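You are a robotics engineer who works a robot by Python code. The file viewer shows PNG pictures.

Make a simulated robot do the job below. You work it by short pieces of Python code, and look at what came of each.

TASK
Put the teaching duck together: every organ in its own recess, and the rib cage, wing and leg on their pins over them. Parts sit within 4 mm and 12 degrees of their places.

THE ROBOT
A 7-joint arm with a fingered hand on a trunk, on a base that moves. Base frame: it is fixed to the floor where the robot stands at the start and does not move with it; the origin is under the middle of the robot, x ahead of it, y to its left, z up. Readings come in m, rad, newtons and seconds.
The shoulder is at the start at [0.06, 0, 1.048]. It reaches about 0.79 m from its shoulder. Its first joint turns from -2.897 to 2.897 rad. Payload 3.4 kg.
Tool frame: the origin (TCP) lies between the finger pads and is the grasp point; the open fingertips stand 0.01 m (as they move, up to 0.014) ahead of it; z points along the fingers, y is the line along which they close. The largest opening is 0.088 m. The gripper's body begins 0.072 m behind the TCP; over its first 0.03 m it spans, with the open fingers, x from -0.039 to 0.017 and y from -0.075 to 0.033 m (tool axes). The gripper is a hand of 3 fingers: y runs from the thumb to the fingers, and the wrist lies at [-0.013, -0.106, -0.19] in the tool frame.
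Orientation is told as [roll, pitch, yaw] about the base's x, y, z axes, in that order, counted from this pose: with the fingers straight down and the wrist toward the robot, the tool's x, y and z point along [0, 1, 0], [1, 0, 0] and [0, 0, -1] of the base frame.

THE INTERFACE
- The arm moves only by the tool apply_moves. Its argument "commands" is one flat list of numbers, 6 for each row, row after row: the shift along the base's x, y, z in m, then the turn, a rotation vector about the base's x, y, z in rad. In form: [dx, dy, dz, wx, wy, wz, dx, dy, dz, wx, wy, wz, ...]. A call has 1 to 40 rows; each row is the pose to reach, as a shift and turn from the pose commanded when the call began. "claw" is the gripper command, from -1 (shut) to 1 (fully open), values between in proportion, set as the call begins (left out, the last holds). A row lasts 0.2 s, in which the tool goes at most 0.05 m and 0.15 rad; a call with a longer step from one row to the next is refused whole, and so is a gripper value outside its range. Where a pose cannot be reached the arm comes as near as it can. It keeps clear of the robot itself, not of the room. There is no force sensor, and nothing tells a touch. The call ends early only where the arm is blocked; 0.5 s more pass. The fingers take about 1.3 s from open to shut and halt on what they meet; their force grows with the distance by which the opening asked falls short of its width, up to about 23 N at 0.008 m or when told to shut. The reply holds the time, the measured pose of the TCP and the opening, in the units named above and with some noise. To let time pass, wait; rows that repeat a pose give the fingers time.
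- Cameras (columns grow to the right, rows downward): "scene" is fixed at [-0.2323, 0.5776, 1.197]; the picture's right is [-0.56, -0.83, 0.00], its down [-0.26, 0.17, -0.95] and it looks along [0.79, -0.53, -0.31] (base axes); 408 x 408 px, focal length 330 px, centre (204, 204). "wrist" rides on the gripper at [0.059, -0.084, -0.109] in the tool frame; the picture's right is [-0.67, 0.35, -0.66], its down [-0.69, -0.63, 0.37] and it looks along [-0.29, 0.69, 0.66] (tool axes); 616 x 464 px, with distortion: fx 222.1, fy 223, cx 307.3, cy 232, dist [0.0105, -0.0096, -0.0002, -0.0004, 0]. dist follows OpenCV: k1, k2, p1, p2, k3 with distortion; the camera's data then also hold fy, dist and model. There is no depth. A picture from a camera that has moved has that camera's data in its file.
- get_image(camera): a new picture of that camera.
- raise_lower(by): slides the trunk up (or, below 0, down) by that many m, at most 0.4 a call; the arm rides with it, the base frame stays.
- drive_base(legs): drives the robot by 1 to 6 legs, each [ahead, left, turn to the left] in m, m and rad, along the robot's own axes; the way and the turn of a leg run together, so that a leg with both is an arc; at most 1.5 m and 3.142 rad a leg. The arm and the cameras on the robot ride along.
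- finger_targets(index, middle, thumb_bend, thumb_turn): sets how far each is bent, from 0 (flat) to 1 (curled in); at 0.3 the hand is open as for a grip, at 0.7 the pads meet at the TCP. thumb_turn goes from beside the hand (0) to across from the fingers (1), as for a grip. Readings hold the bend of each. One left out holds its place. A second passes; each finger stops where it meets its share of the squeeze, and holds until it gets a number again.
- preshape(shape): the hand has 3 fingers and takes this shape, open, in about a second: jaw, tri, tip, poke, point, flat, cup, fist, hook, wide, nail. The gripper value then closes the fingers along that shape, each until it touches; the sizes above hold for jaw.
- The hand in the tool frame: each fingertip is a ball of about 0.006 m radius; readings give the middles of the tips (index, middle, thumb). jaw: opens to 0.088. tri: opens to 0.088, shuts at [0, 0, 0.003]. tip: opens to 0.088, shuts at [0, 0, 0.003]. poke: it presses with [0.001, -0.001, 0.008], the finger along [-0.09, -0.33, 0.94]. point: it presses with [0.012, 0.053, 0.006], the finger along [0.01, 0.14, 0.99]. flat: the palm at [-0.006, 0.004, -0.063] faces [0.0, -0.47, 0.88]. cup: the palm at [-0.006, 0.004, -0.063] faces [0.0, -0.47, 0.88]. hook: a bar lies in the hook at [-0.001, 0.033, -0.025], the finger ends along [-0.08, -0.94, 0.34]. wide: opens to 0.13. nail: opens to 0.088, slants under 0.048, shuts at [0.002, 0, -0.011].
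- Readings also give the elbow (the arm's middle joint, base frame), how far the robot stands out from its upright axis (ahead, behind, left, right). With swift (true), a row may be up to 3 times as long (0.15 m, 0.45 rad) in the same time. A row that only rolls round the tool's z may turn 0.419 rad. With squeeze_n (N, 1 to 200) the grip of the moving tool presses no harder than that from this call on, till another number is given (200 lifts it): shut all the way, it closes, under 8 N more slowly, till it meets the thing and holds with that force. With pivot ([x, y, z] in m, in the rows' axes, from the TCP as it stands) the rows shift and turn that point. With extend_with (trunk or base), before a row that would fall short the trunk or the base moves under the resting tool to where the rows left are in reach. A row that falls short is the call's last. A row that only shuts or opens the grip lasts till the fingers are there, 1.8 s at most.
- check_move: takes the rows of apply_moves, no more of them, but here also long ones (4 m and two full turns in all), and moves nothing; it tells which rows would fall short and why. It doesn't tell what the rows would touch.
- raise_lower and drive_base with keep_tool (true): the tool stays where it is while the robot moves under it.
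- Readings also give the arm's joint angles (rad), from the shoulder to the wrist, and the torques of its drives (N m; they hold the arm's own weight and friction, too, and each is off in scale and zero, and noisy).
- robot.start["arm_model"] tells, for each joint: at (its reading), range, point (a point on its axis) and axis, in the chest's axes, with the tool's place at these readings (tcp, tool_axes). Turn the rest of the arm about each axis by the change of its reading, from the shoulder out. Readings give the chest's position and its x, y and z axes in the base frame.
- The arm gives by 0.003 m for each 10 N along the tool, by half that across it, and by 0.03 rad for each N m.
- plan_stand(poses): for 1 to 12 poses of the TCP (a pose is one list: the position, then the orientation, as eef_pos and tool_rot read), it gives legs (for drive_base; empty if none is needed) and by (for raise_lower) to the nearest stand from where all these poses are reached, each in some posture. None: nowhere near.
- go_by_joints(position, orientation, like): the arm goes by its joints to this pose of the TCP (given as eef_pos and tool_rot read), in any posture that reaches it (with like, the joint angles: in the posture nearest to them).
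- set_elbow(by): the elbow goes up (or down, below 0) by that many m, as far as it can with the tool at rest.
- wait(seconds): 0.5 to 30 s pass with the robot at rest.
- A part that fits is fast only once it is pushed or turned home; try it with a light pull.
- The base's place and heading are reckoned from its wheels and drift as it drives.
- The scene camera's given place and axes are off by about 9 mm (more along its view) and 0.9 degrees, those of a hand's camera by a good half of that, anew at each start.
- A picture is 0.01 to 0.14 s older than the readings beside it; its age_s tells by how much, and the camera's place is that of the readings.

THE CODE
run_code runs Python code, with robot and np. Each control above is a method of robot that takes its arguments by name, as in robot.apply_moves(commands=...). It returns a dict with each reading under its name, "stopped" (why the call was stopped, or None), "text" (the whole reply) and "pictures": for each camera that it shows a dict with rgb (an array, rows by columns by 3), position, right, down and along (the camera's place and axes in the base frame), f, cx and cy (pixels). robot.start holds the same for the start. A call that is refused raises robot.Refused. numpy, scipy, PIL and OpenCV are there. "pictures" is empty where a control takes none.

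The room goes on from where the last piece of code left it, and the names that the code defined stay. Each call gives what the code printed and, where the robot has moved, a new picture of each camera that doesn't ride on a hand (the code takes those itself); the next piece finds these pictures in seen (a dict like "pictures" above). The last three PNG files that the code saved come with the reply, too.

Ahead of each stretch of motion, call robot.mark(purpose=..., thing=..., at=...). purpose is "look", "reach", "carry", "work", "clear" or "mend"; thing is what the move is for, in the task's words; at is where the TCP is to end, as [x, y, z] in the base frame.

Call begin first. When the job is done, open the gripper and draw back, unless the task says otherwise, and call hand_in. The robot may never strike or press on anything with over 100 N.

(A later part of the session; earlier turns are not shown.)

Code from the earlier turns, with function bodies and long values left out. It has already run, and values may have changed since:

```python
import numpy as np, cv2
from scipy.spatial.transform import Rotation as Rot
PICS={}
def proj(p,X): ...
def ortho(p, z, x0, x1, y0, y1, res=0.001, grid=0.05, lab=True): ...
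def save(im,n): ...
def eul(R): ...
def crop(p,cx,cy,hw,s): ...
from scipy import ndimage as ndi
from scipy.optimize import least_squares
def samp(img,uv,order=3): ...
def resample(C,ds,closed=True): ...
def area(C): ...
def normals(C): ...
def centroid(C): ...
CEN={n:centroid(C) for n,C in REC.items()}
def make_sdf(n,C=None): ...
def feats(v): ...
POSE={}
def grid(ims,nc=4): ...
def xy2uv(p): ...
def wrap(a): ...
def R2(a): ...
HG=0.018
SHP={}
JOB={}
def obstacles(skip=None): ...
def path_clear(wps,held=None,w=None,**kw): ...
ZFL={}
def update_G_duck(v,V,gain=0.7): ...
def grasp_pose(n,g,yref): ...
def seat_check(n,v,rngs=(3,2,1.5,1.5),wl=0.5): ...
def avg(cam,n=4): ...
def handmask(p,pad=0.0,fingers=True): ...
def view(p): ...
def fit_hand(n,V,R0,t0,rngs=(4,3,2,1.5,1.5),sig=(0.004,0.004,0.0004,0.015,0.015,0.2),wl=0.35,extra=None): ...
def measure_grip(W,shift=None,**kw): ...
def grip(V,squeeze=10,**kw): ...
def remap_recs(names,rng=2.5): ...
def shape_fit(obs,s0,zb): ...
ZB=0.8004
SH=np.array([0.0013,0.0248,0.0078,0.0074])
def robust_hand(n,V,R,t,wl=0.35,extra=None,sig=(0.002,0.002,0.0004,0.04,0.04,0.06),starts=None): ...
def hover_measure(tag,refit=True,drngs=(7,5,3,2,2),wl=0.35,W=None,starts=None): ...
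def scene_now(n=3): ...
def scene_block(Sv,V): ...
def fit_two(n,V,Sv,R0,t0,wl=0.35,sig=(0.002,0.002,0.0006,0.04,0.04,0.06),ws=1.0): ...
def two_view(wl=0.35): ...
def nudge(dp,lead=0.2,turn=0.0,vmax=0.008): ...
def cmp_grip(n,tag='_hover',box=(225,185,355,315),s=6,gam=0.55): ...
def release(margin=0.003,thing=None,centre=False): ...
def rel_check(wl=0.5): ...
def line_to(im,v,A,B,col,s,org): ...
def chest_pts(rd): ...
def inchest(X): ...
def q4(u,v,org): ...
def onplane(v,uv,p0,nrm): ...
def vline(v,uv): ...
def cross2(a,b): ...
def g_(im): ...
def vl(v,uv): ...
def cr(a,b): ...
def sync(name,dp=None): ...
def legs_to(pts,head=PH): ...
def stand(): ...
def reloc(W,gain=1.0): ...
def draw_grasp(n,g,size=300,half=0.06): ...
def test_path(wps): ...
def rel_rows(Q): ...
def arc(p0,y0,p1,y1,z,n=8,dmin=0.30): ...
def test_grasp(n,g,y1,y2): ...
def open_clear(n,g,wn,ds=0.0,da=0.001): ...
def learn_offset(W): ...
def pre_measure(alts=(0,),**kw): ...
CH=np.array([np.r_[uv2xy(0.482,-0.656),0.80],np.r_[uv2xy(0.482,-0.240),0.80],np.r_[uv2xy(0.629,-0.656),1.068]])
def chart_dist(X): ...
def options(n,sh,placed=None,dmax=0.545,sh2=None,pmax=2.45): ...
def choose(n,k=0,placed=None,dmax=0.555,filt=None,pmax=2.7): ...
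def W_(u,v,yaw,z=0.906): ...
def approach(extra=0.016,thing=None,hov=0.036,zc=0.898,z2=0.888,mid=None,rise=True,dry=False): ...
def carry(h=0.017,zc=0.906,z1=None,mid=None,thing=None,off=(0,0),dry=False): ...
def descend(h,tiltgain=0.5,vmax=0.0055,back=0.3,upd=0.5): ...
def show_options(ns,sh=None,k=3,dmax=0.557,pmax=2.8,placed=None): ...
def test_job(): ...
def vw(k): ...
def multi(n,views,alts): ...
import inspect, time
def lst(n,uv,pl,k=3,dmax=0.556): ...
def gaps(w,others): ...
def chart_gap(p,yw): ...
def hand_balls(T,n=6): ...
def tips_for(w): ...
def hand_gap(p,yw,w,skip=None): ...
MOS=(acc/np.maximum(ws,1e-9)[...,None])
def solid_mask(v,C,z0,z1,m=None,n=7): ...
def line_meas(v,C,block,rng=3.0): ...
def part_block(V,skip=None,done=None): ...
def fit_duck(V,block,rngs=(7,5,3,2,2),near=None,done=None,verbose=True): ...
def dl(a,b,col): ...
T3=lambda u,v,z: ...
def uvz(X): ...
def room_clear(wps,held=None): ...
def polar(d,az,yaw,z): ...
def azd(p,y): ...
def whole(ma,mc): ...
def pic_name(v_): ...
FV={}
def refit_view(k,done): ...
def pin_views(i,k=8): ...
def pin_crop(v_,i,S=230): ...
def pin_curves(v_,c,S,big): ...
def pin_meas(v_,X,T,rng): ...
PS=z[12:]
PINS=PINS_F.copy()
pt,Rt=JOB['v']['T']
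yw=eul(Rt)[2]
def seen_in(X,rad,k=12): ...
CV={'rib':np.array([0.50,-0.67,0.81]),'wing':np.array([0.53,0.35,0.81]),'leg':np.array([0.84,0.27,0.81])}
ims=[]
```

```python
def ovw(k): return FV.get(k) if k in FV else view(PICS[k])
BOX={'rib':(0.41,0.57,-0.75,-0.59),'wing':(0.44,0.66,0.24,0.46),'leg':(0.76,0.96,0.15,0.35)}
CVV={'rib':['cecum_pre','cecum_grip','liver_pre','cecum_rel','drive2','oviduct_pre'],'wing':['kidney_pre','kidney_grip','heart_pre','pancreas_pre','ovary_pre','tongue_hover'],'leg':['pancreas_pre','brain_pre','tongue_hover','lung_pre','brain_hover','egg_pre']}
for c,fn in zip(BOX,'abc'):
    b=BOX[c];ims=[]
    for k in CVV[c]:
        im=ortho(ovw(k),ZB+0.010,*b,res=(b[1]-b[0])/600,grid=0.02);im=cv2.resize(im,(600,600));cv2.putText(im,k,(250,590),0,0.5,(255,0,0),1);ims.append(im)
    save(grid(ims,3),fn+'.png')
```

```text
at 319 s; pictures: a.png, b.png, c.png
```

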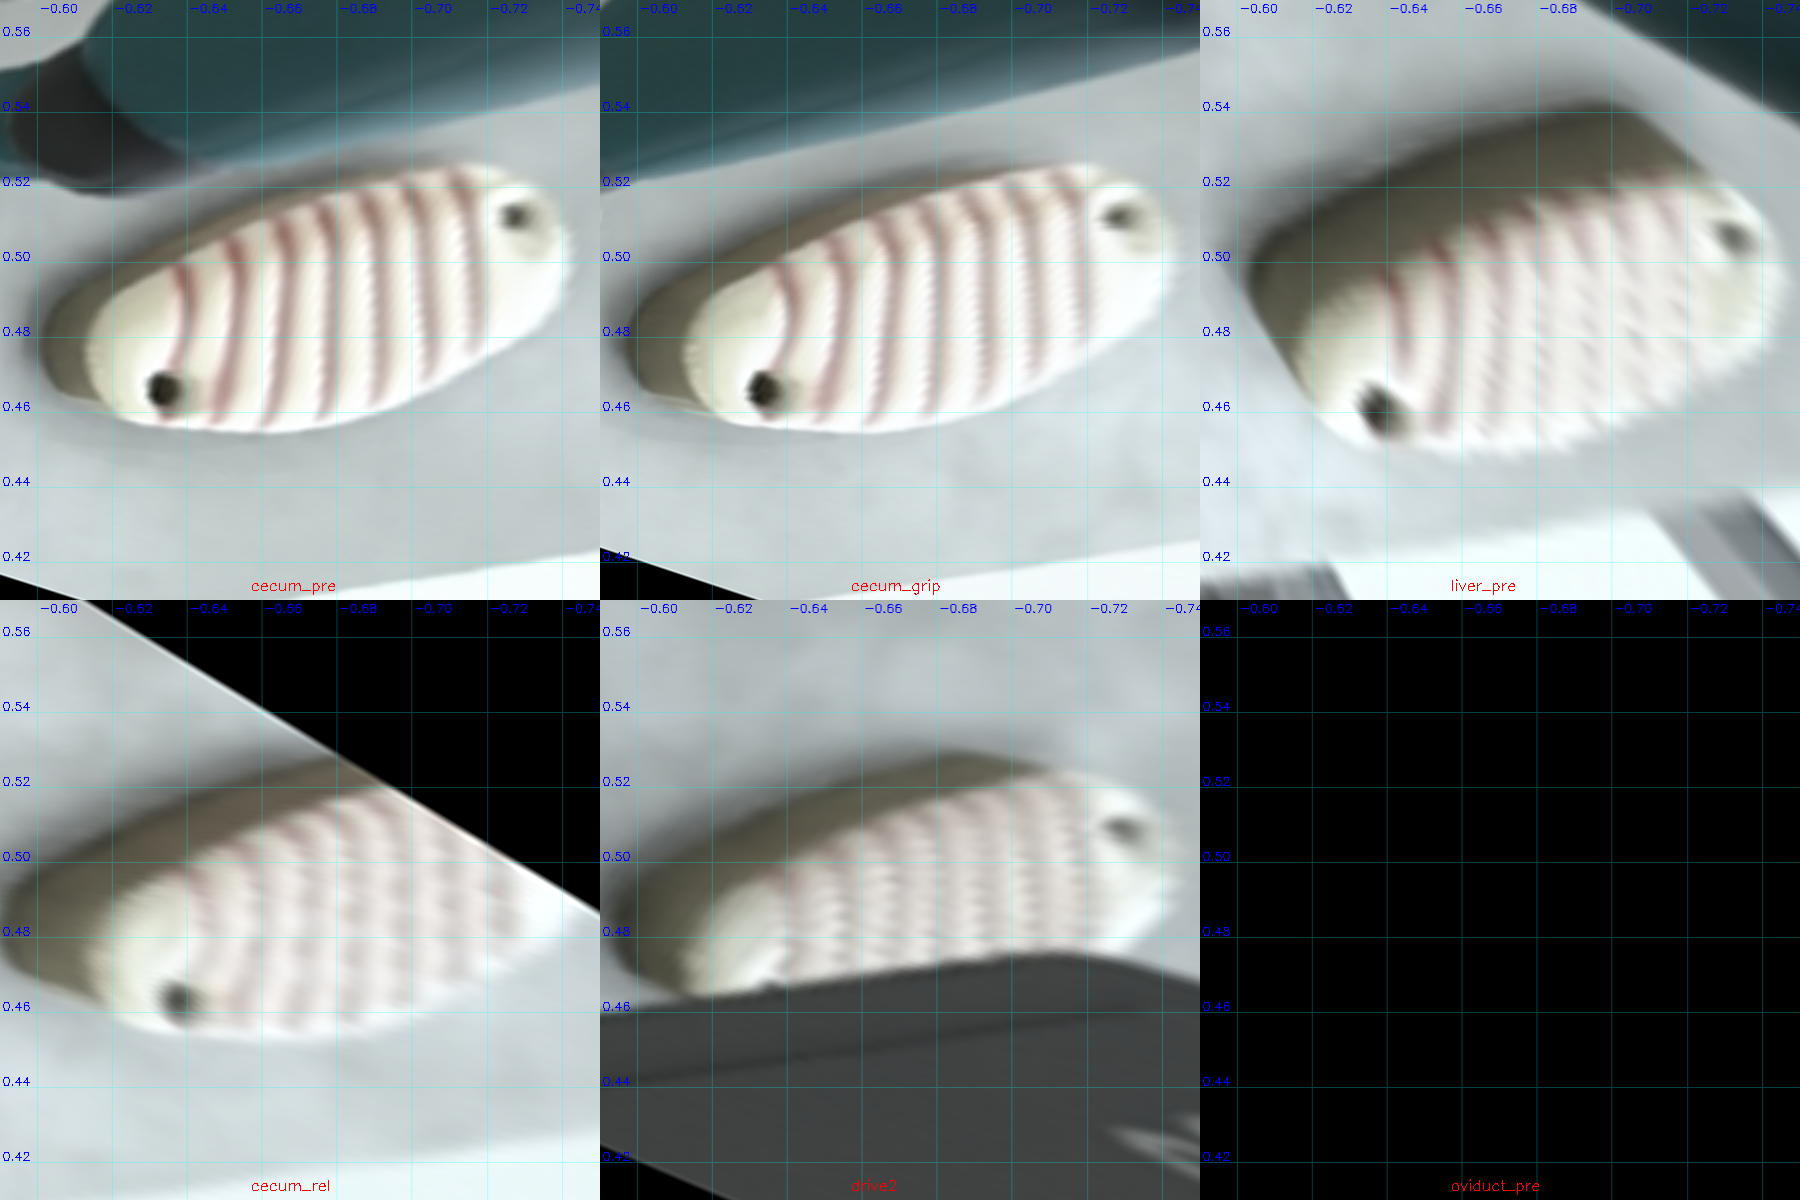

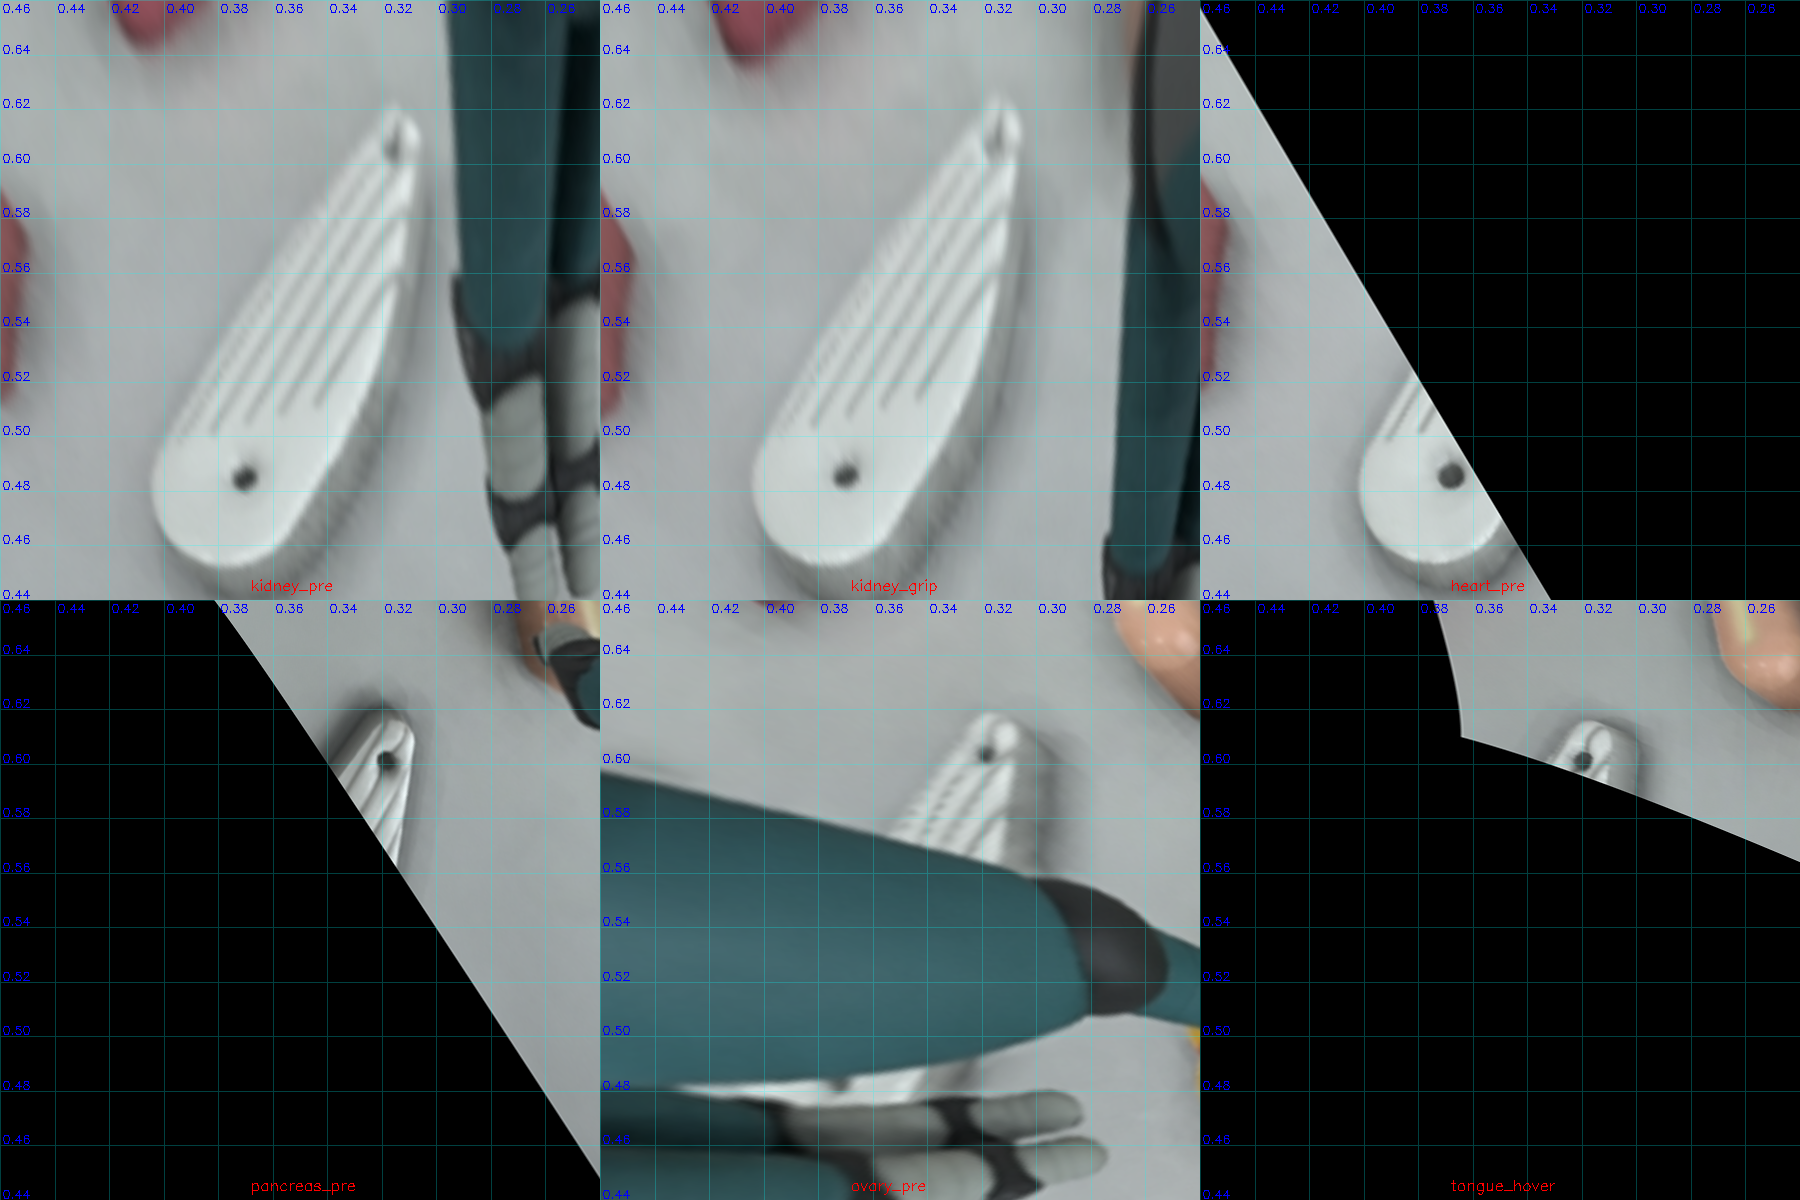

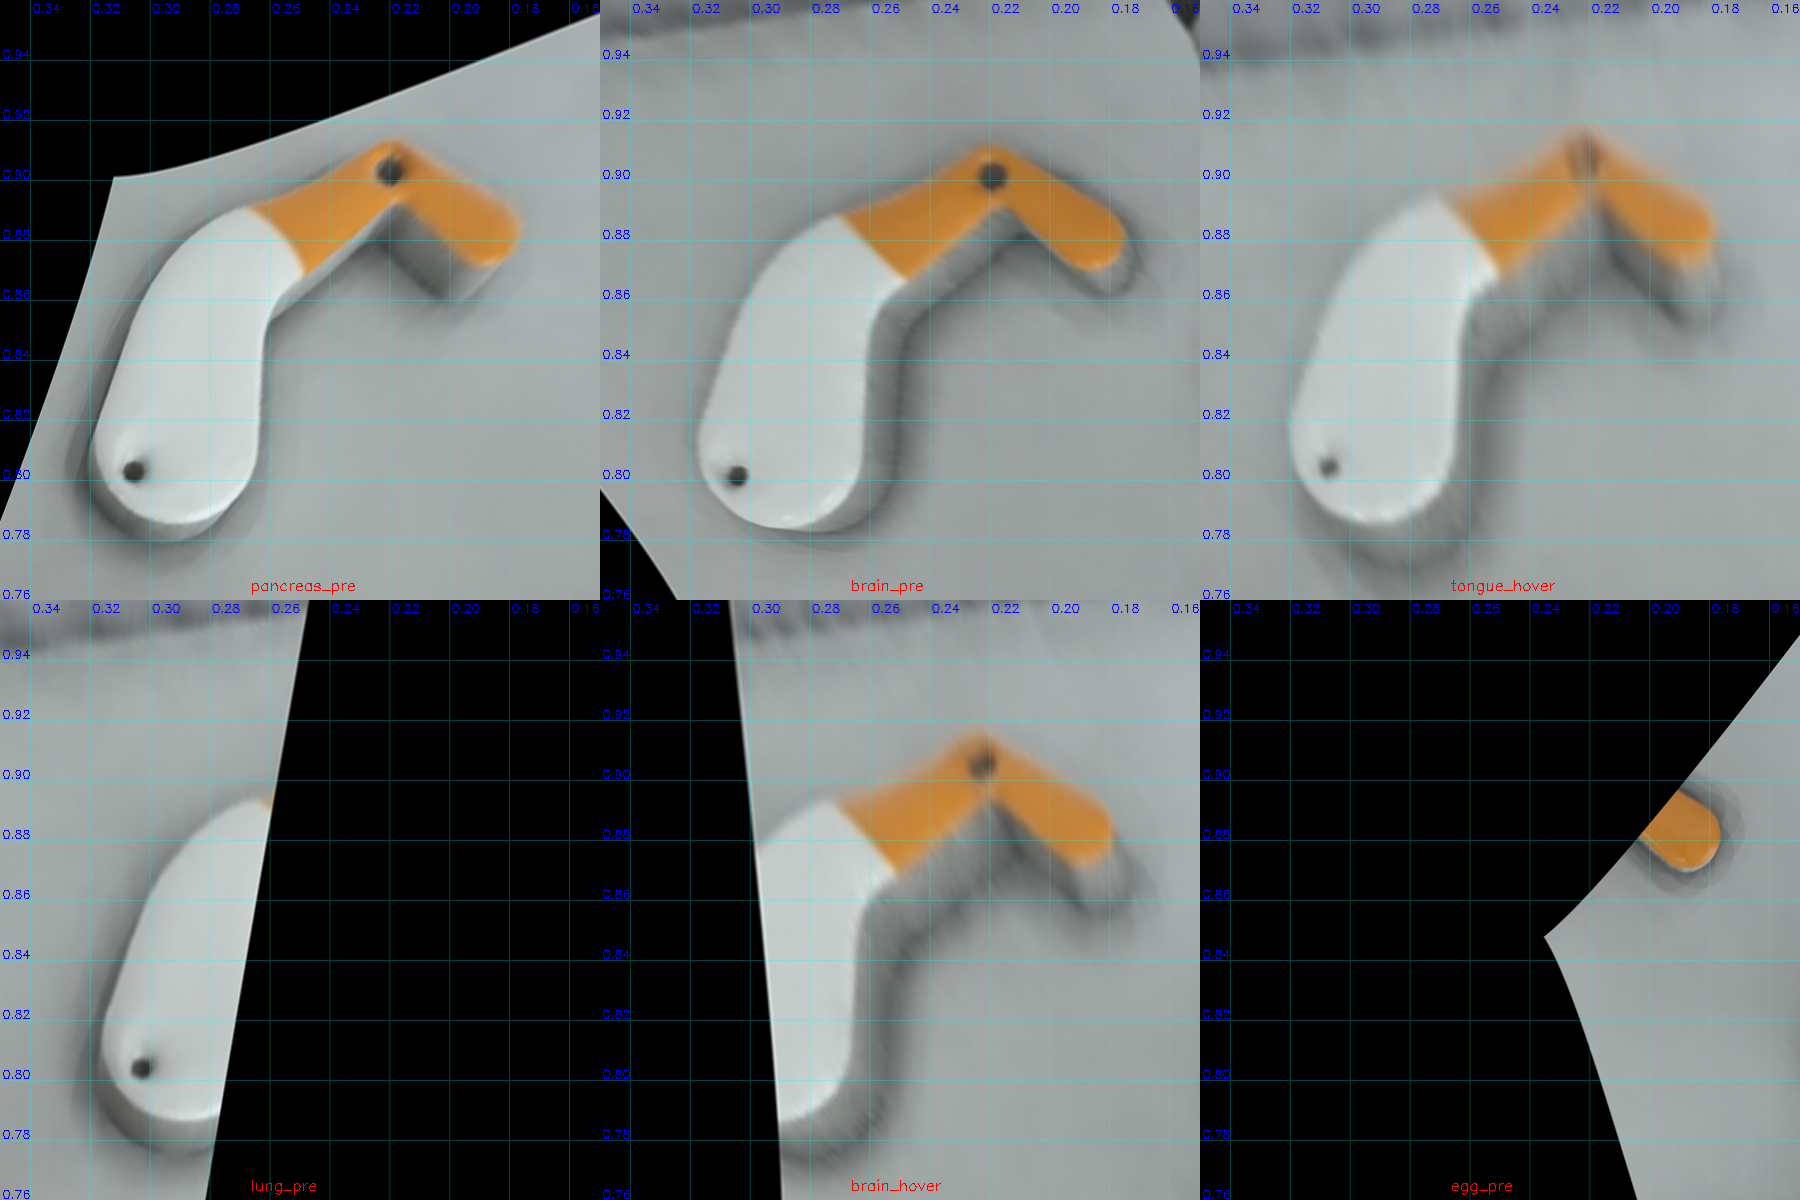

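```python
from scipy.interpolate import CubicSpline
def spl(P,ds=0.001):
    P=np.vstack([P,P[:1]]);s=np.r_[0,np.cumsum(np.linalg.norm(np.diff(P,axis=0),axis=1))];return resample(CubicSpline(s,P,bc_type='periodic')(np.linspace(0,s[-1],1500,endpoint=False)),ds)
def bpx(c,P): b=BOX[c];P=np.array(P,float);k=(b[1]-b[0])/600;return np.c_[b[1]-P[:,1]*k,b[3]-P[:,0]*k]
INIT={'rib':([(86,352),(93,322),(115,298),(170,265),(230,234),(300,207),(380,180),(440,166),(480,164),(520,177),(552,205),(566,245),(558,285),(533,315),(480,350),(420,383),(360,412),(300,428),(240,433),(180,429),(130,418),(100,392)],[(164,390),(515,216)]),
'wing':([(155,492),(165,452),(193,402),(243,327),(292,256),(341,186),(376,136),(394,120),(410,125),(416,143),(411,195),(402,260),(388,330),(368,385),(335,445),(305,495),(283,535),(255,560),(220,567),(185,555),(162,525)],[(245,478),(389,160)]),
'leg':([(100,445),(110,395),(130,335),(152,284),(186,245),(235,216),(290,193),(345,165),(380,147),(400,147),(440,172),(490,200),(520,222),(526,245),(512,266),(488,271),(460,252),(425,222),(402,207),(380,220),(340,253),(305,280),(277,302),(267,335),(265,400),(262,460),(248,500),(220,522),(185,529),(145,520),(113,492)],[(392,177),(138,476)])}
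PAIR={'rib':(0,1),'wing':(2,4),'leg':(5,3)}
CM={}
for c,(P_,H_) in INIT.items():
    C=spl(bpx(c,P_));C=C if area(C)>0 else C[::-1]
    CM[c]=dict(C=C,H=bpx(c,H_),r=np.array([0.0049,0.0035]),hw=0.011,rr=0.008,rh=0.003,hh=0.011)
HA=np.linspace(0,2*np.pi,20,endpoint=False);HE=np.c_[np.cos(HA),np.sin(HA)]
def cover_pts(m,cam,N=None):
    """edge points of a cover in its own frame as seen from cam (own frame): top outline, foot of the wall, the holes' rims"""
    C=m['C'];N=normals(C) if N is None else N
    P=np.vstack([C,C,m['H'][0]+m['r'][0]*HE,m['H'][1]+m['r'][1]*HE]);NN=np.vstack([N,N,-HE,-HE]);n=len(C)
    Z=np.r_[np.full(n,m['hw']),np.zeros(n),np.full(40,m['hh'])];K=np.r_[np.zeros(n),np.ones(n),np.full(20,2),np.full(20,3)].astype(int)
    k=((P-cam[:2])*NN).sum(1)/(cam[2]-Z);rh=np.where(K>=2,m.get('rhh',m['rh']*0.5),m['rh'])
    dl=np.where((k>0)&(K!=1),np.sqrt(m['rr']**2+(rh*k)**2)-m['rr'],0)
    return np.c_[P+NN*dl[:,None],Z],NN,K,k
def cover_meas(m,R,t,v,block,rng,wl=0.6,minstr=0.10):
    cam=R.T@(v['position']-t);X,NN,K,k=cover_pts(m,cam);Xw=X@R.T+t;D=Xw-v['position'];fr=(D@np.array(v['along']))/np.linalg.norm(D,axis=1)>0.45
    if fr.sum()<10: return None
    Xw[~fr]=Xw[fr][0];U=proj(v,Xw);T=proj(v,Xw+0.0003*np.c_[-NN[:,1],NN[:,0],0*k]@R.T)-U;n=np.c_[T[:,1],-T[:,0]];n/=np.linalg.norm(n,axis=1,keepdims=True)+1e-12
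    O_=proj(v,Xw+0.0003*np.c_[NN,0*k]@R.T)-U;sc=(n*O_).sum(1)/0.0003;n*=np.sign(sc)[:,None];sc=abs(sc)
    s=np.arange(-rng-1.5,rng+1.51,0.1);Pp=U[:,None]+n[:,None]*s[None,:,None];Hh,Ww=v['rgb'].shape[:2]
    pr=np.stack([ndi.map_coordinates(f,[Pp[...,1].clip(0,Hh-1),Pp[...,0].clip(0,Ww-1)],order=3,prefilter=False,mode='nearest')*w for f,w in zip(feats(v),(wl,1,1))],-1)
    gv=ndi.gaussian_filter1d(pr,4,axis=1,order=1,mode='nearest');g=np.linalg.norm(gv,axis=2);pk=(g>=np.roll(g,1,1))&(g>np.roll(g,-1,1));pk[:,:14]=False;pk[:,-14:]=False
    pk[K>=2]&=gv[K>=2,:,0]<0
    q=g*pk*np.exp(-0.5*(s/(rng*0.8))**2);j=q.argmax(1);i=np.arange(len(U));ok=fr&(q[i,j]>0)&(g[i,j]>minstr);E=U+n*s[j][:,None]
    ok&=(E[:,0]>3)&(E[:,1]>3)&(E[:,0]<Ww-4)&(E[:,1]<Hh-4)
    thick=-k*m['hw']*sc;ok&=~((K==1)&(thick<2.5))&~((K==0)&(thick>0)&(thick<1.5))
    top=np.zeros((Hh,Ww),np.uint8);cv2.fillPoly(top,[U[(K==0)&fr].round().astype(np.int32)],255);ok&=~((K==1)&(samp(top,U,0)>0))
    if block is not None: ok&=(samp(block,E,0)==0)&(samp(block,U,0)==0)
    return dict(E=E,n=n,w=ok*np.minimum(g[i,j]/0.4,1),U=U,K=K,k=k,sc=sc,fr=fr,vis=fr&((K!=1)|(k<0)))
def cover_draw(v,M,size=600,pad=10):
    U=M['U'][M['fr']];Hh,Ww=v['rgb'].shape[:2];lo,hi=np.maximum(U.min(0),0),np.minimum(U.max(0),[Ww,Hh]);c=(lo+hi)/2;hw=(hi-lo).max()/2+pad;s=size/(2*hw)
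    im=cv2.warpAffine(v['rgb'],np.array([[1/s,0,c[0]-hw],[0,1/s,c[1]-hw]]),(size,size),flags=cv2.INTER_CUBIC|cv2.WARP_INVERSE_MAP)
    for u,vs in zip(M['U'],M['vis']):
        if vs: cv2.circle(im,tuple(((u-c+hw)*s).round().astype(int).tolist()),1,(0,255,255),-1)
    for e in M['E'][M['w']>0]: cv2.circle(im,tuple(((e-c+hw)*s).round().astype(int).tolist()),0,(255,0,0),-1)
    return im
def cover_bundle(c,views,rngs=(5,4,3,2,2,1.5),free=('hw','rh','hh'),sig0=None):
    """views: list of (view, block, R, t, sigma6); refines the model and each view's pose of the cover"""
    m=CM[c];nv=len(views);D=np.zeros((nv,6));L0=np.linalg.norm(PINS[PAIR[c][0]]-PINS[PAIR[c][1]]);pri=dict(hw=(0.011,0.002),rh=(0.003,0.0015),hh=(0.011,0.002),rr=(0.008,0.003))
    def RT(i,d):
        R,t=views[i][2:4];cc=R@np.r_[m['C'].mean(0),0]+t;Rd=Rot.from_rotvec(d[3:]).as_matrix();return Rd@R,Rd@(t-cc)+cc+d[:3]
    for rng in rngs:
        C0=m['C'];N0=normals(C0);n=len(C0);nk=int(n/6);B=CubicSpline(np.linspace(0,n,nk+1),np.vstack([np.eye(nk),np.eye(nk)[:1]]),bc_type='periodic')(np.arange(n))
        Ms=[cover_meas(m,*RT(i,D[i]),views[i][0],views[i][1],rng) for i in range(nv)]
        def un(z):
            q=dict(m);q['C']=C0+N0*(B@z[:nk])[:,None];q['H']=z[nk:nk+4].reshape(2,2);q['r']=z[nk+4:nk+6]
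            for j,k in enumerate(free): q[k]=z[nk+6+j]
            return q,z[nk+6+len(free):].reshape(nv,6)
        def f(z):
            q,d=un(z);r=[]
            for i,M in enumerate(Ms):
                if M is None: continue
                R,t=RT(i,d[i]);X=cover_pts(q,R.T@(views[i][0]['position']-t),N0)[0];ok=M['w']>0
                e=((proj(views[i][0],X[ok]@R.T+t).reshape(-1,2)-M['E'][ok])*M['n'][ok]).sum(1)*M['w'][ok]/0.4;r.append(np.sign(e)*np.sqrt(np.log1p(e*e))*np.where(M['K'][ok]==1,0.35,0.6))
                r.append(d[i]/views[i][4])
            o=z[:nk];cur_=np.gradient(np.unwrap(np.arctan2(N0[:,1],N0[:,0])))
            Cq=q['C'][::3];d3=np.roll(Cq,2,0)-4*np.roll(Cq,1,0)+6*Cq-4*np.roll(Cq,-1,0)+np.roll(Cq,-2,0)
            r+= [o/0.003,(d3*N0[::3]).sum(1)/0.0006,[(np.linalg.norm(q['H'][0]-q['H'][1])-L0)/0.0004],(q['r']-[0.0049,0.0035])/0.0005,[(q[k]-pri[k][0])/pri[k][1] for k in free]]
            return np.concatenate(r)
        z0=np.r_[np.zeros(nk),m['H'].ravel(),m['r'],[m[k] for k in free],D.ravel()];xs=np.r_[np.full(nk+6+len(free),0.001),np.tile([0.001]*3+[0.005]*3,nv)]
        s=least_squares(f,z0,x_scale=xs,max_nfev=8);q,D=un(s.x);q['C']=resample(q['C'],0.001);m.update(q)
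    Ms=[cover_meas(m,*RT(i,D[i]),views[i][0],views[i][1],1.5) for i in range(nv)]
    print(c,{k:round(m[k]*1000,2) for k in ('hw','rh','rr','hh')},'r',(m['r']*1000).round(2),'hole gap %.2f (pins %.2f)'%(np.linalg.norm(m['H'][0]-m['H'][1])*1000,L0*1000))
    for i,M in enumerate(Ms):
        if M is None: continue
        e=((M['U']-M['E'])*M['n']).sum(1);print('  ',pic_name(views[i][0]),(D[i]*1000).round(1),[('%.2f/%d'%(np.median(e[(M['w']>0)&(M['K']==k)]),((M['w']>0)&(M['K']==k)).sum()) if ((M['w']>0)&(M['K']==k)).any() else '-') for k in range(4)])
    return [RT(i,D[i]) for i in range(nv)],Ms
SG=np.array([0.002,0.002,0.0006,0.002,0.002,0.005]);t0_=time.time()
def tviews(names): return [(ovw(k),handmask(PICS[k]),np.eye(3),np.array([0,0,ZB]),SG) for k in names]
vs=tviews(['pancreas_pre','brain_pre','tongue_hover','lung_pre','brain_hover','egg_pre','pancreas_grip','brain_grip'])
RTs,Ms=cover_bundle('leg',vs);save(grid([cover_draw(v_[0],M,450) for v_,M in zip(vs,Ms)],4),'a.png');print(time.time()-t0_)
```

```text
leg {'hw': np.float64(11.09), 'rh': np.float64(2.29), 'rr': 8.0, 'hh': np.float64(11.3)} r [4.55 3.42] hole gap 130.57 (pins 130.79)
   pancreas_pre [ 2.2  1.1 -0.7 -0.5 -1.4  0.5] ['0.00/435', '-0.10/147', '-0.00/20', '0.10/20']
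   brain_pre [ 0.9 -1.7 -0.3  0.1 -1.6 -1.3] ['0.00/439', '0.40/164', '0.00/20', '-0.20/20']
   tongue_hover [ 1.1  1.2  0.   3.2 -0.7  2. ] ['0.00/439', '-0.35/184', '-0.10/16', '-0.20/20']
   lung_pre [ 1.6 -1.1  0.4 -0.3 -0.3  0.4] ['0.00/152', '0.00/42', '-', '-0.10/20']
   brain_hover [ 0.9  1.3  0.5  1.4 -0.8  0.3] ['0.00/323', '-0.50/178', '-0.15/20', '-']
   egg_pre [ 1.6 -0.4  0.8 -0.7 -0.3  1.3] ['-0.25/54', '-0.20/7', '-', '-']
   pancreas_grip [ 1.7  1.  -0.4 -0.5 -0.5 -0.7] ['0.00/247', '-0.00/143', '-', '0.10/20']
   brain_grip [ 1.  -1.9  0.2  3.  -0.6 -0.6] ['0.00/381', '0.40/146', '-0.05/20', '-']
54.249629497528076
at 319 s; pictures: a.png
```

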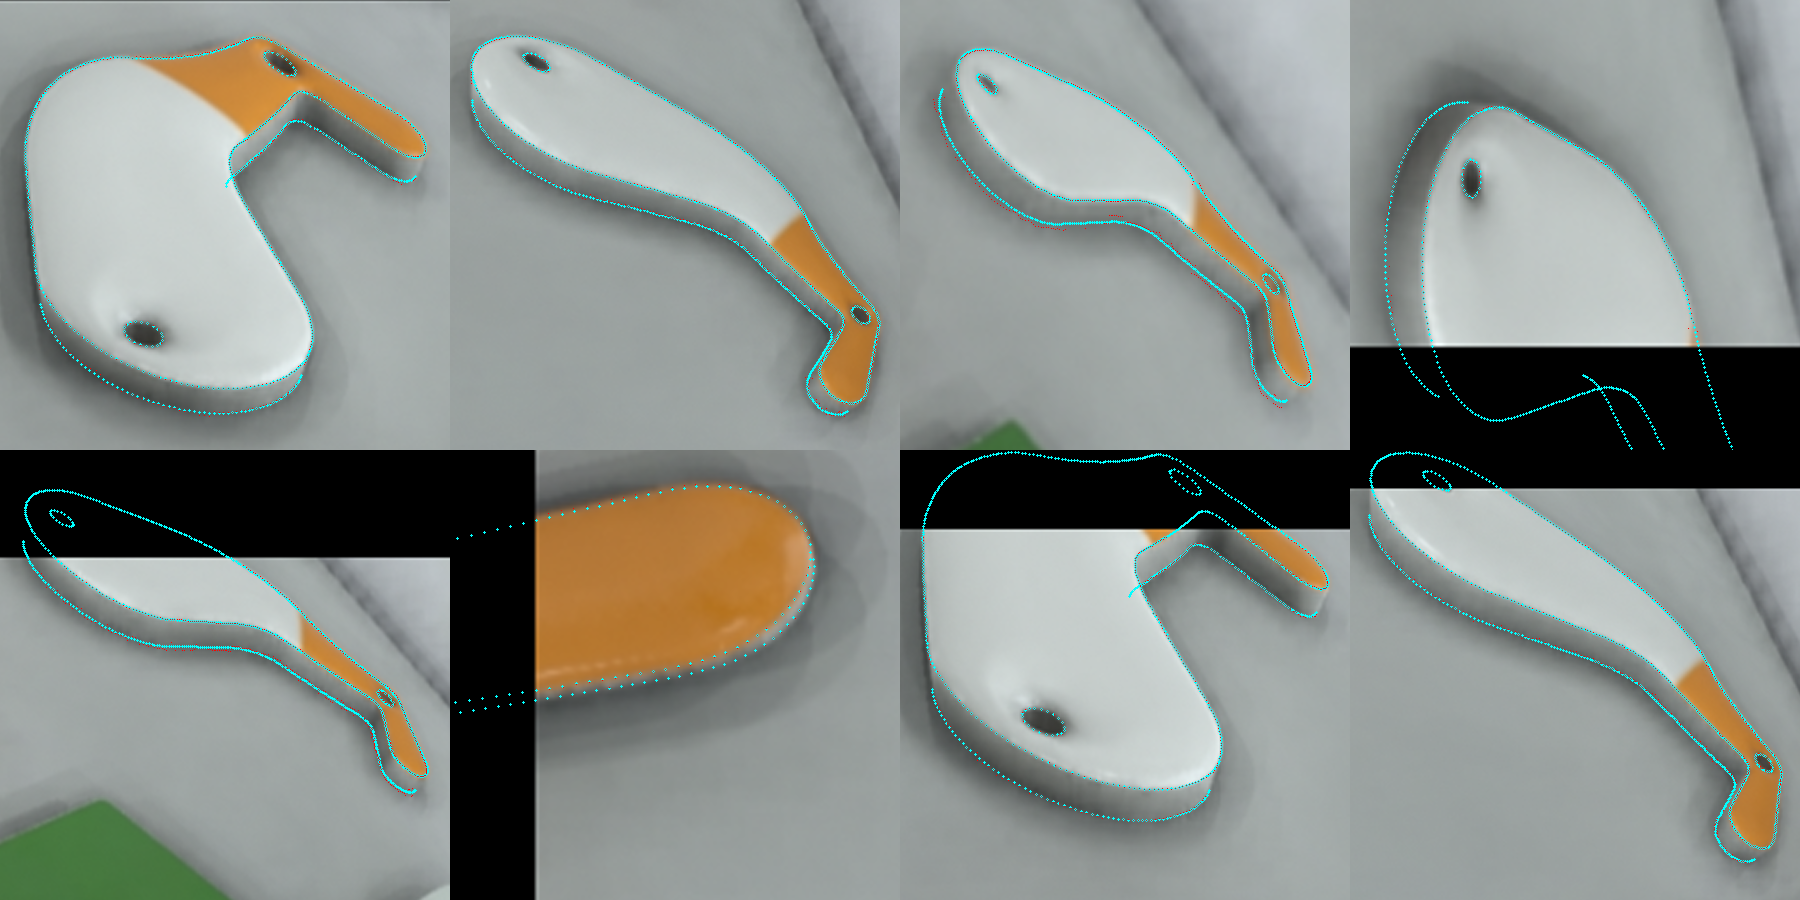

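```python
TP={'leg':RTs[0]}
t0_=time.time()
for c in ('rib','wing'): CM[c].update(hw=0.0111,hh=0.0113,rh=0.0025)
vs=tviews(['cecum_pre','cecum_grip','liver_pre','cecum_rel','cloaca_low','esoph_pre'])
RTs,Ms=cover_bundle('rib',vs,rngs=(4,3,2,2,1.5));save(grid([cover_draw(v_[0],M,560) for v_,M in zip(vs,Ms) if M],3),'a.png');TP['rib']=RTs[0];print(time.time()-t0_)
vs=tviews(['kidney_pre','kidney_grip','heart_pre','pancreas_pre','ovary_pre','tongue_hover','tongue_pre','heart_grip'])
RTs,Ms=cover_bundle('wing',vs,rngs=(4,3,2,2,1.5));save(grid([cover_draw(v_[0],M,450) for v_,M in zip(vs,Ms) if M],4),'b.png');TP['wing']=RTs[3];print(time.time()-t0_)
```

```text
rib {'hw': np.float64(11.1), 'rh': np.float64(3.64), 'rr': 8.0, 'hh': np.float64(12.53)} r [4.55 3.54] hole gap 102.49 (pins 102.18)
   cecum_pre [ 0.1  0.3 -0.4  0.2  0.1 -0.9] ['0.00/308', '0.00/121', '-0.10/19', '-0.10/20']
   cecum_grip [ 0.1  0.8 -0.5  0.1 -0.6  0.2] ['0.00/309', '0.00/136', '-0.15/20', '0.10/20']
   liver_pre [ 0.7 -1.9  0.4 -0.2 -0.8 -0.5] ['0.10/302', '-0.10/139', '0.20/20', '0.30/20']
   cecum_rel [-0.6  1.1  0.3 -0.9  0.9 -1.1] ['-0.10/230', '0.00/121', '0.00/19', '-']
   cloaca_low [-0.4  1.  -0.1 -0.6  0.6 -1.8] ['0.00/192', '0.00/98', '-', '0.25/20']
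   esoph_pre [-0.2  0.4  0.2 -0.1 -0.   4.5] ['0.00/110', '0.00/101', '-', '-']
19.538702249526978
wing {'hw': np.float64(11.42), 'rh': np.float64(4.94), 'rr': 8.0, 'hh': np.float64(12.97)} r [4.57 3.46] hole gap 128.80 (pins 128.75)
   kidney_pre [-1.9 -1.2  0.2  0.7 -0.1 -1.9] ['0.00/380', '-0.30/195', '-0.20/20', '0.20/19']
   kidney_grip [-1.2 -1.2 -0.5 -0.1  0.6 -2.2] ['0.00/392', '-0.10/201', '-0.10/20', '0.30/19']
   heart_pre [-0.3 -2.8  0.2  0.6 -0.2  0.2] ['0.00/116', '0.30/52', '0.10/20', '-']
   pancreas_pre [ 2.4  1.4 -0.2  0.1  0.  -2.9] ['0.10/77', '0.40/30', '-', '-0.00/14']
   ovary_pre [ 1.8 -2.2 -0.1 -0.1  0.2 -0.8] ['0.00/113', '-0.80/42', '-', '-0.20/20']
   tongue_hover [ 1.   0.2 -0.2 -0.1  0.3  0.6] ['0.10/46', '0.75/22', '-', '0.00/20']
   tongue_pre [ 2.6  1.1  0.1 -0.2  1.4  5.8] ['-0.10/188', '-0.20/86', '-', '0.10/20']
   heart_grip [-0.3 -2.  -0.8 -0.7  0.2  0. ] ['0.00/99', '0.40/38', '0.10/8', '-']
51.111371755599976
at 319 s; pictures: a.png, b.png
```

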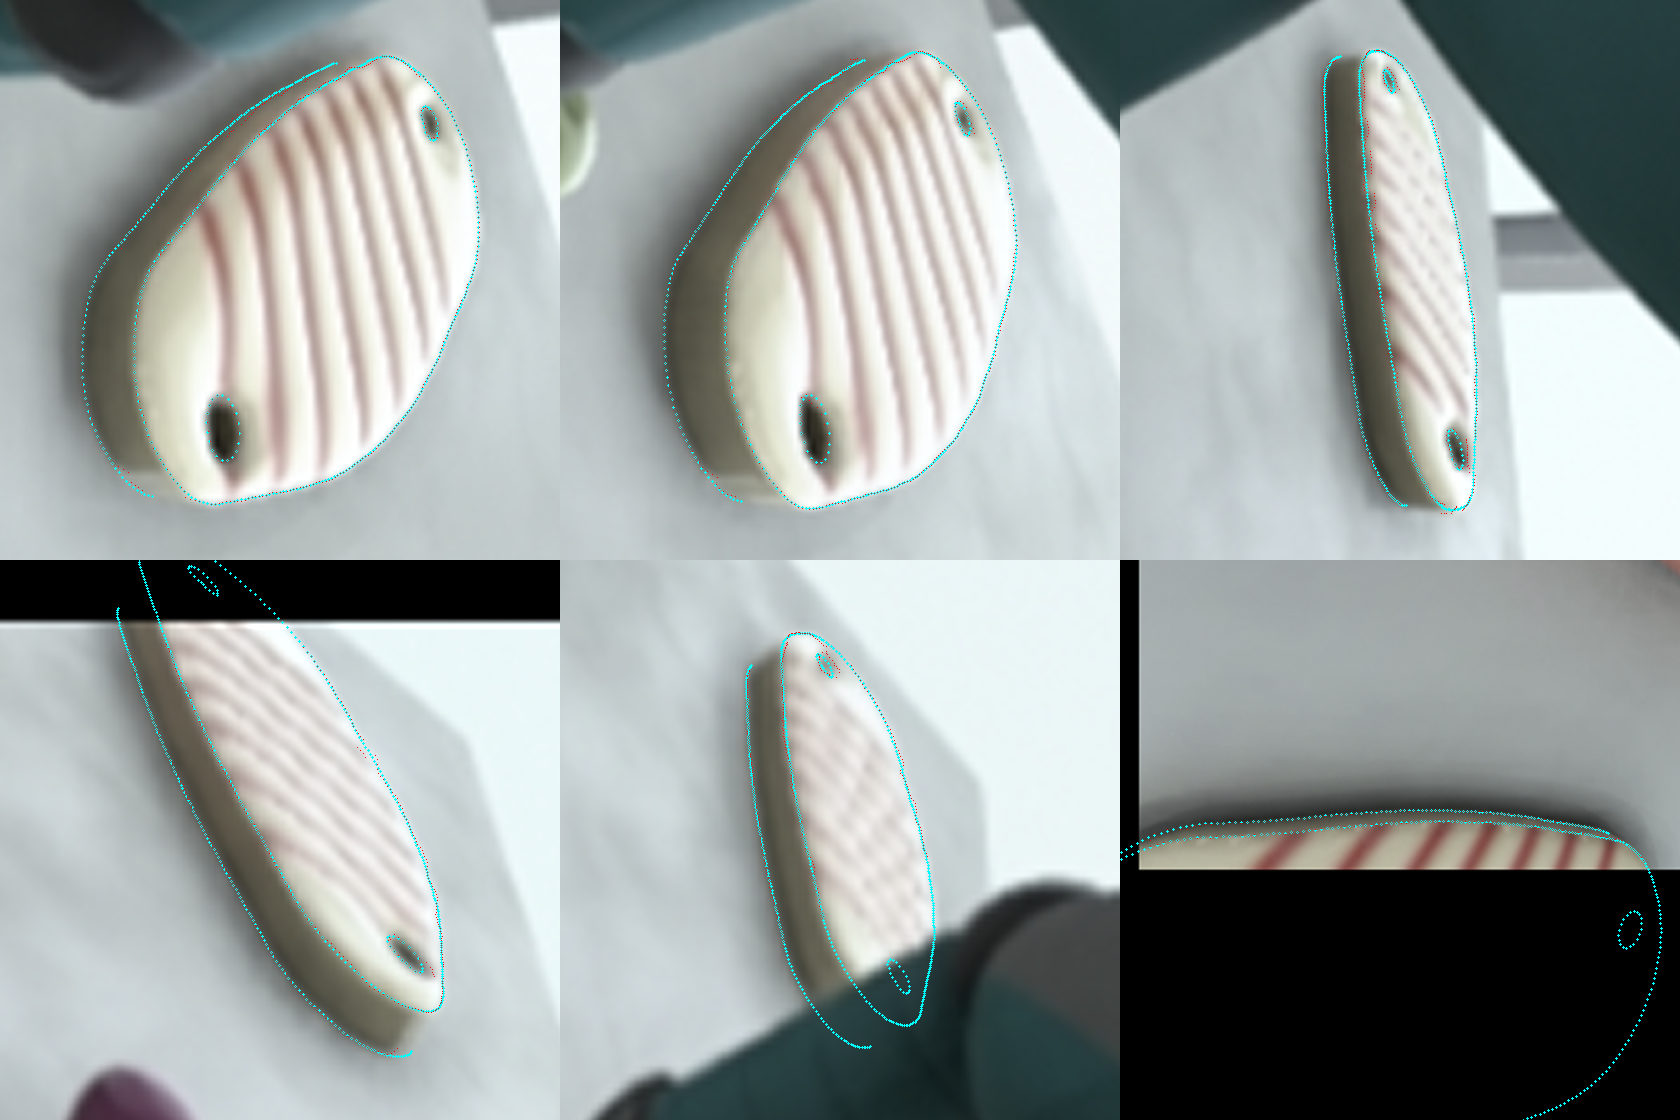

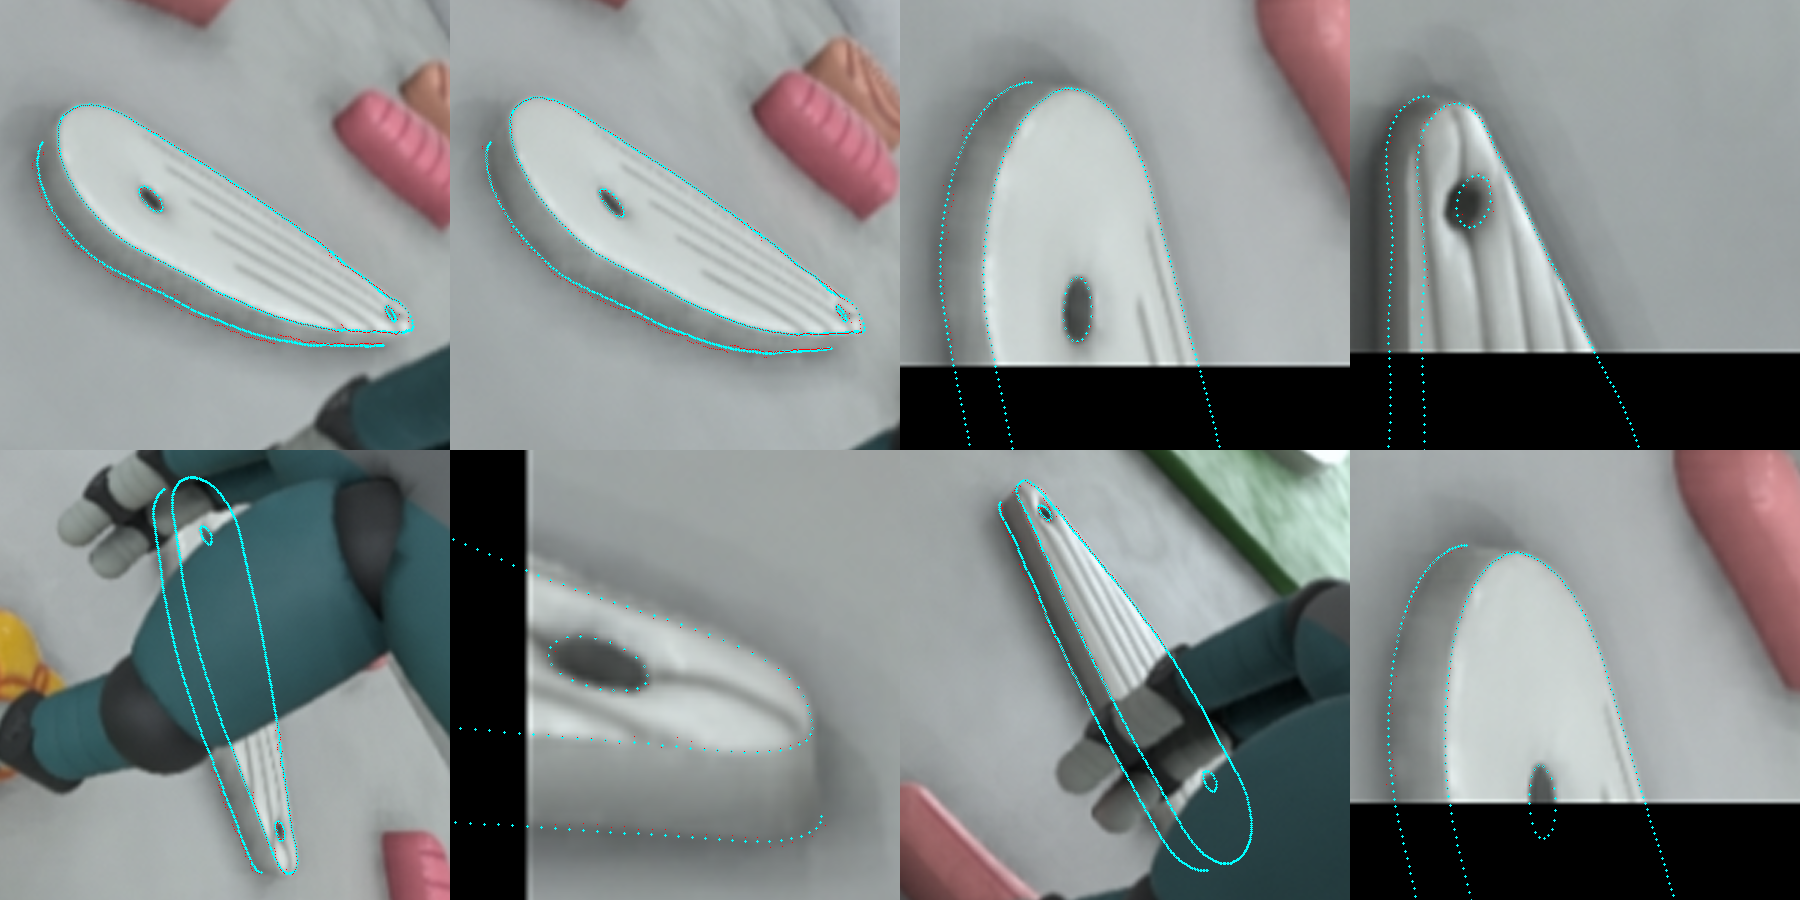

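```python
def cover_pts(m,cam,N=None):
    """edge points of a cover in its own frame as seen from cam (own frame): top outline, foot of the wall, the holes' rims"""
    C=m['C'];N=normals(C) if N is None else N
    P=np.vstack([C,C,m['H'][0]+m['r'][0]*HE,m['H'][1]+m['r'][1]*HE]);NN=np.vstack([N,N,-HE,-HE]);n=len(C)
    Z=np.r_[np.full(n,m['hw']),np.zeros(n),np.full(20,m['hh']),np.full(20,m['hs'])];K=np.r_[np.zeros(n),np.ones(n),np.full(20,2),np.full(20,3)].astype(int)
    k=((P-cam[:2])*NN).sum(1)/(cam[2]-Z);rh=np.where(K>=2,0.0015,m['rh'])
    dl=np.where((k>0)&(K!=1),np.sqrt(m['rr']**2+(rh*k)**2)-m['rr'],0)
    return np.c_[P+NN*dl[:,None],Z],NN,K,k
src=inspect.getsource(cover_bundle).replace("free=('hw','rh','hh')","free=('hw','rh','hh','hs')").replace("hh=(0.011,0.002),","hh=(0.012,0.0015),hs=(0.012,0.0015),").replace("('hw','rh','rr','hh')","('hw','rh','rr','hh','hs')").replace("/0.0006,","/0.0003,").replace("np.gradient(np.unwrap(np.arctan2(N0[:,1],N0[:,0])))","0")
exec(src)
for c in CM: CM[c]['hs']=CM[c]['hh']
c='wing';C=spl(bpx(c,INIT[c][0]));CM[c].update(C=C if area(C)>0 else C[::-1],H=bpx(c,INIT[c][1]),hs=0.0118,rh=0.0035)
vs=tviews(['kidney_pre','kidney_grip','heart_pre','pancreas_pre','ovary_pre','tongue_hover','tongue_pre','heart_grip'])
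vs[3]=(vs[3][0],vs[3][1],np.eye(3),np.array([-0.0008,0.0008,ZB]),SG)
RTs,Ms=cover_bundle('wing',vs,rngs=(4,3,2,2,1.5));save(grid([cover_draw(v_[0],M,450) for v_,M in zip(vs,Ms) if M],4),'b.png');TP['wing']=RTs[3]
ZS=PS[0];print('shoulder',ZS)
def to_place(c):
    """turn the model into its placed frame (origin at its centroid); keeps the table pose"""
    m=CM[c];a,b=PINS[list(PAIR[c])];th=np.arctan2(*(m['H'][1]-m['H'][0])[::-1])-np.arctan2(*(b-a)[::-1]);ce=centroid(m['C'])
    m['C']=(m['C']-ce)@R2(th);m['H']=(m['H']-ce)@R2(th);CEN[c]=(a+b)/2-m['H'].mean(0);make_sdf(c,m['C']+0.0013*normals(m['C']));ZFL[c]=ZS
    return ce,wrap(th)
for c in CM:
    ce,th=to_place(c);R,t=TP[c];POSE[c]=np.r_[(R@np.r_[ce,0]+t)[:2],th+np.arctan2(R[1,0],R[0,0])];print(c,POSE[c].round(4),xy2uv(POSE[c]).round(3),'place',CEN[c].round(4),'area cm2 %.1f'%(area(CM[c]['C'])*1e4))
im=MOS.astype(np.uint8).copy();Pp=lambda P:np.c_[(0.20-P[:,1])/0.0004,(0.76-P[:,0])/0.0004].round().astype(np.int32)
for c,m in CM.items():
    cv2.polylines(im,[Pp(m['C']+CEN[c])],True,(0,0,255),2);cv2.circle(im,tuple(Pp(CEN[c][None])[0].tolist()),4,(0,0,255),-1)
    for h,r_ in zip(m['H'],m['r']): cv2.polylines(im,[Pp(h+r_*HE+CEN[c])],True,(0,255,255),1)
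save(im,'a.png')
```

```text
wing {'hw': np.float64(11.42), 'rh': np.float64(5.03), 'rr': 8.0, 'hh': np.float64(13.01), 'hs': np.float64(13.2)} r [4.47 3.38] hole gap 128.51 (pins 128.75)
   kidney_pre [-1.4 -2.1  0.4  0.7 -0.1 -2.3] ['0.00/380', '-0.50/194', '-0.25/20', '0.10/19']
   kidney_grip [-0.7 -2.1 -0.3 -0.5  0.5 -2.7] ['0.00/391', '0.00/198', '-0.20/20', '0.30/20']
   heart_pre [ 0.4 -3.6  0.3  0.6 -0.2  0.6] ['0.00/114', '0.30/48', '0.15/20', '-']
   pancreas_pre [ 4.3 -0.3 -0.3  0.2  0.1 -3.5] ['0.05/78', '0.70/30', '-', '-0.10/14']
   ovary_pre [ 2.8 -3.2 -0.1 -0.1  0.3 -1.5] ['0.00/114', '-0.80/42', '-', '-0.25/20']
   tongue_hover [ 2.1 -0.7 -0.2 -0.1  0.2  0.5] ['0.10/42', '0.90/21', '-', '-0.00/19']
   tongue_pre [ 3.7  0.4  0.2 -0.2  1.2  5.2] ['-0.10/189', '-0.20/84', '-', '0.10/20']
   heart_grip [ 0.4 -2.7 -0.8 -0.7  0.2  0.3] ['0.00/98', '0.50/39', '-0.05/8', '-']
shoulder 0.852887180318772
rib [ 0.4886 -0.6767  0.2531] [ 0.088 -0.696] place [ 0.5413 -0.0777] area cm2 61.1
wing [0.5248 0.3542 0.8943] [0.267 0.32 ] place [ 0.5897 -0.2354] area cm2 70.9
leg [0.8507 0.2668 2.201 ] [0.578 0.188] place [ 0.4678 -0.2287] area cm2 63.5
at 319 s; pictures: b.png, a.png
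```

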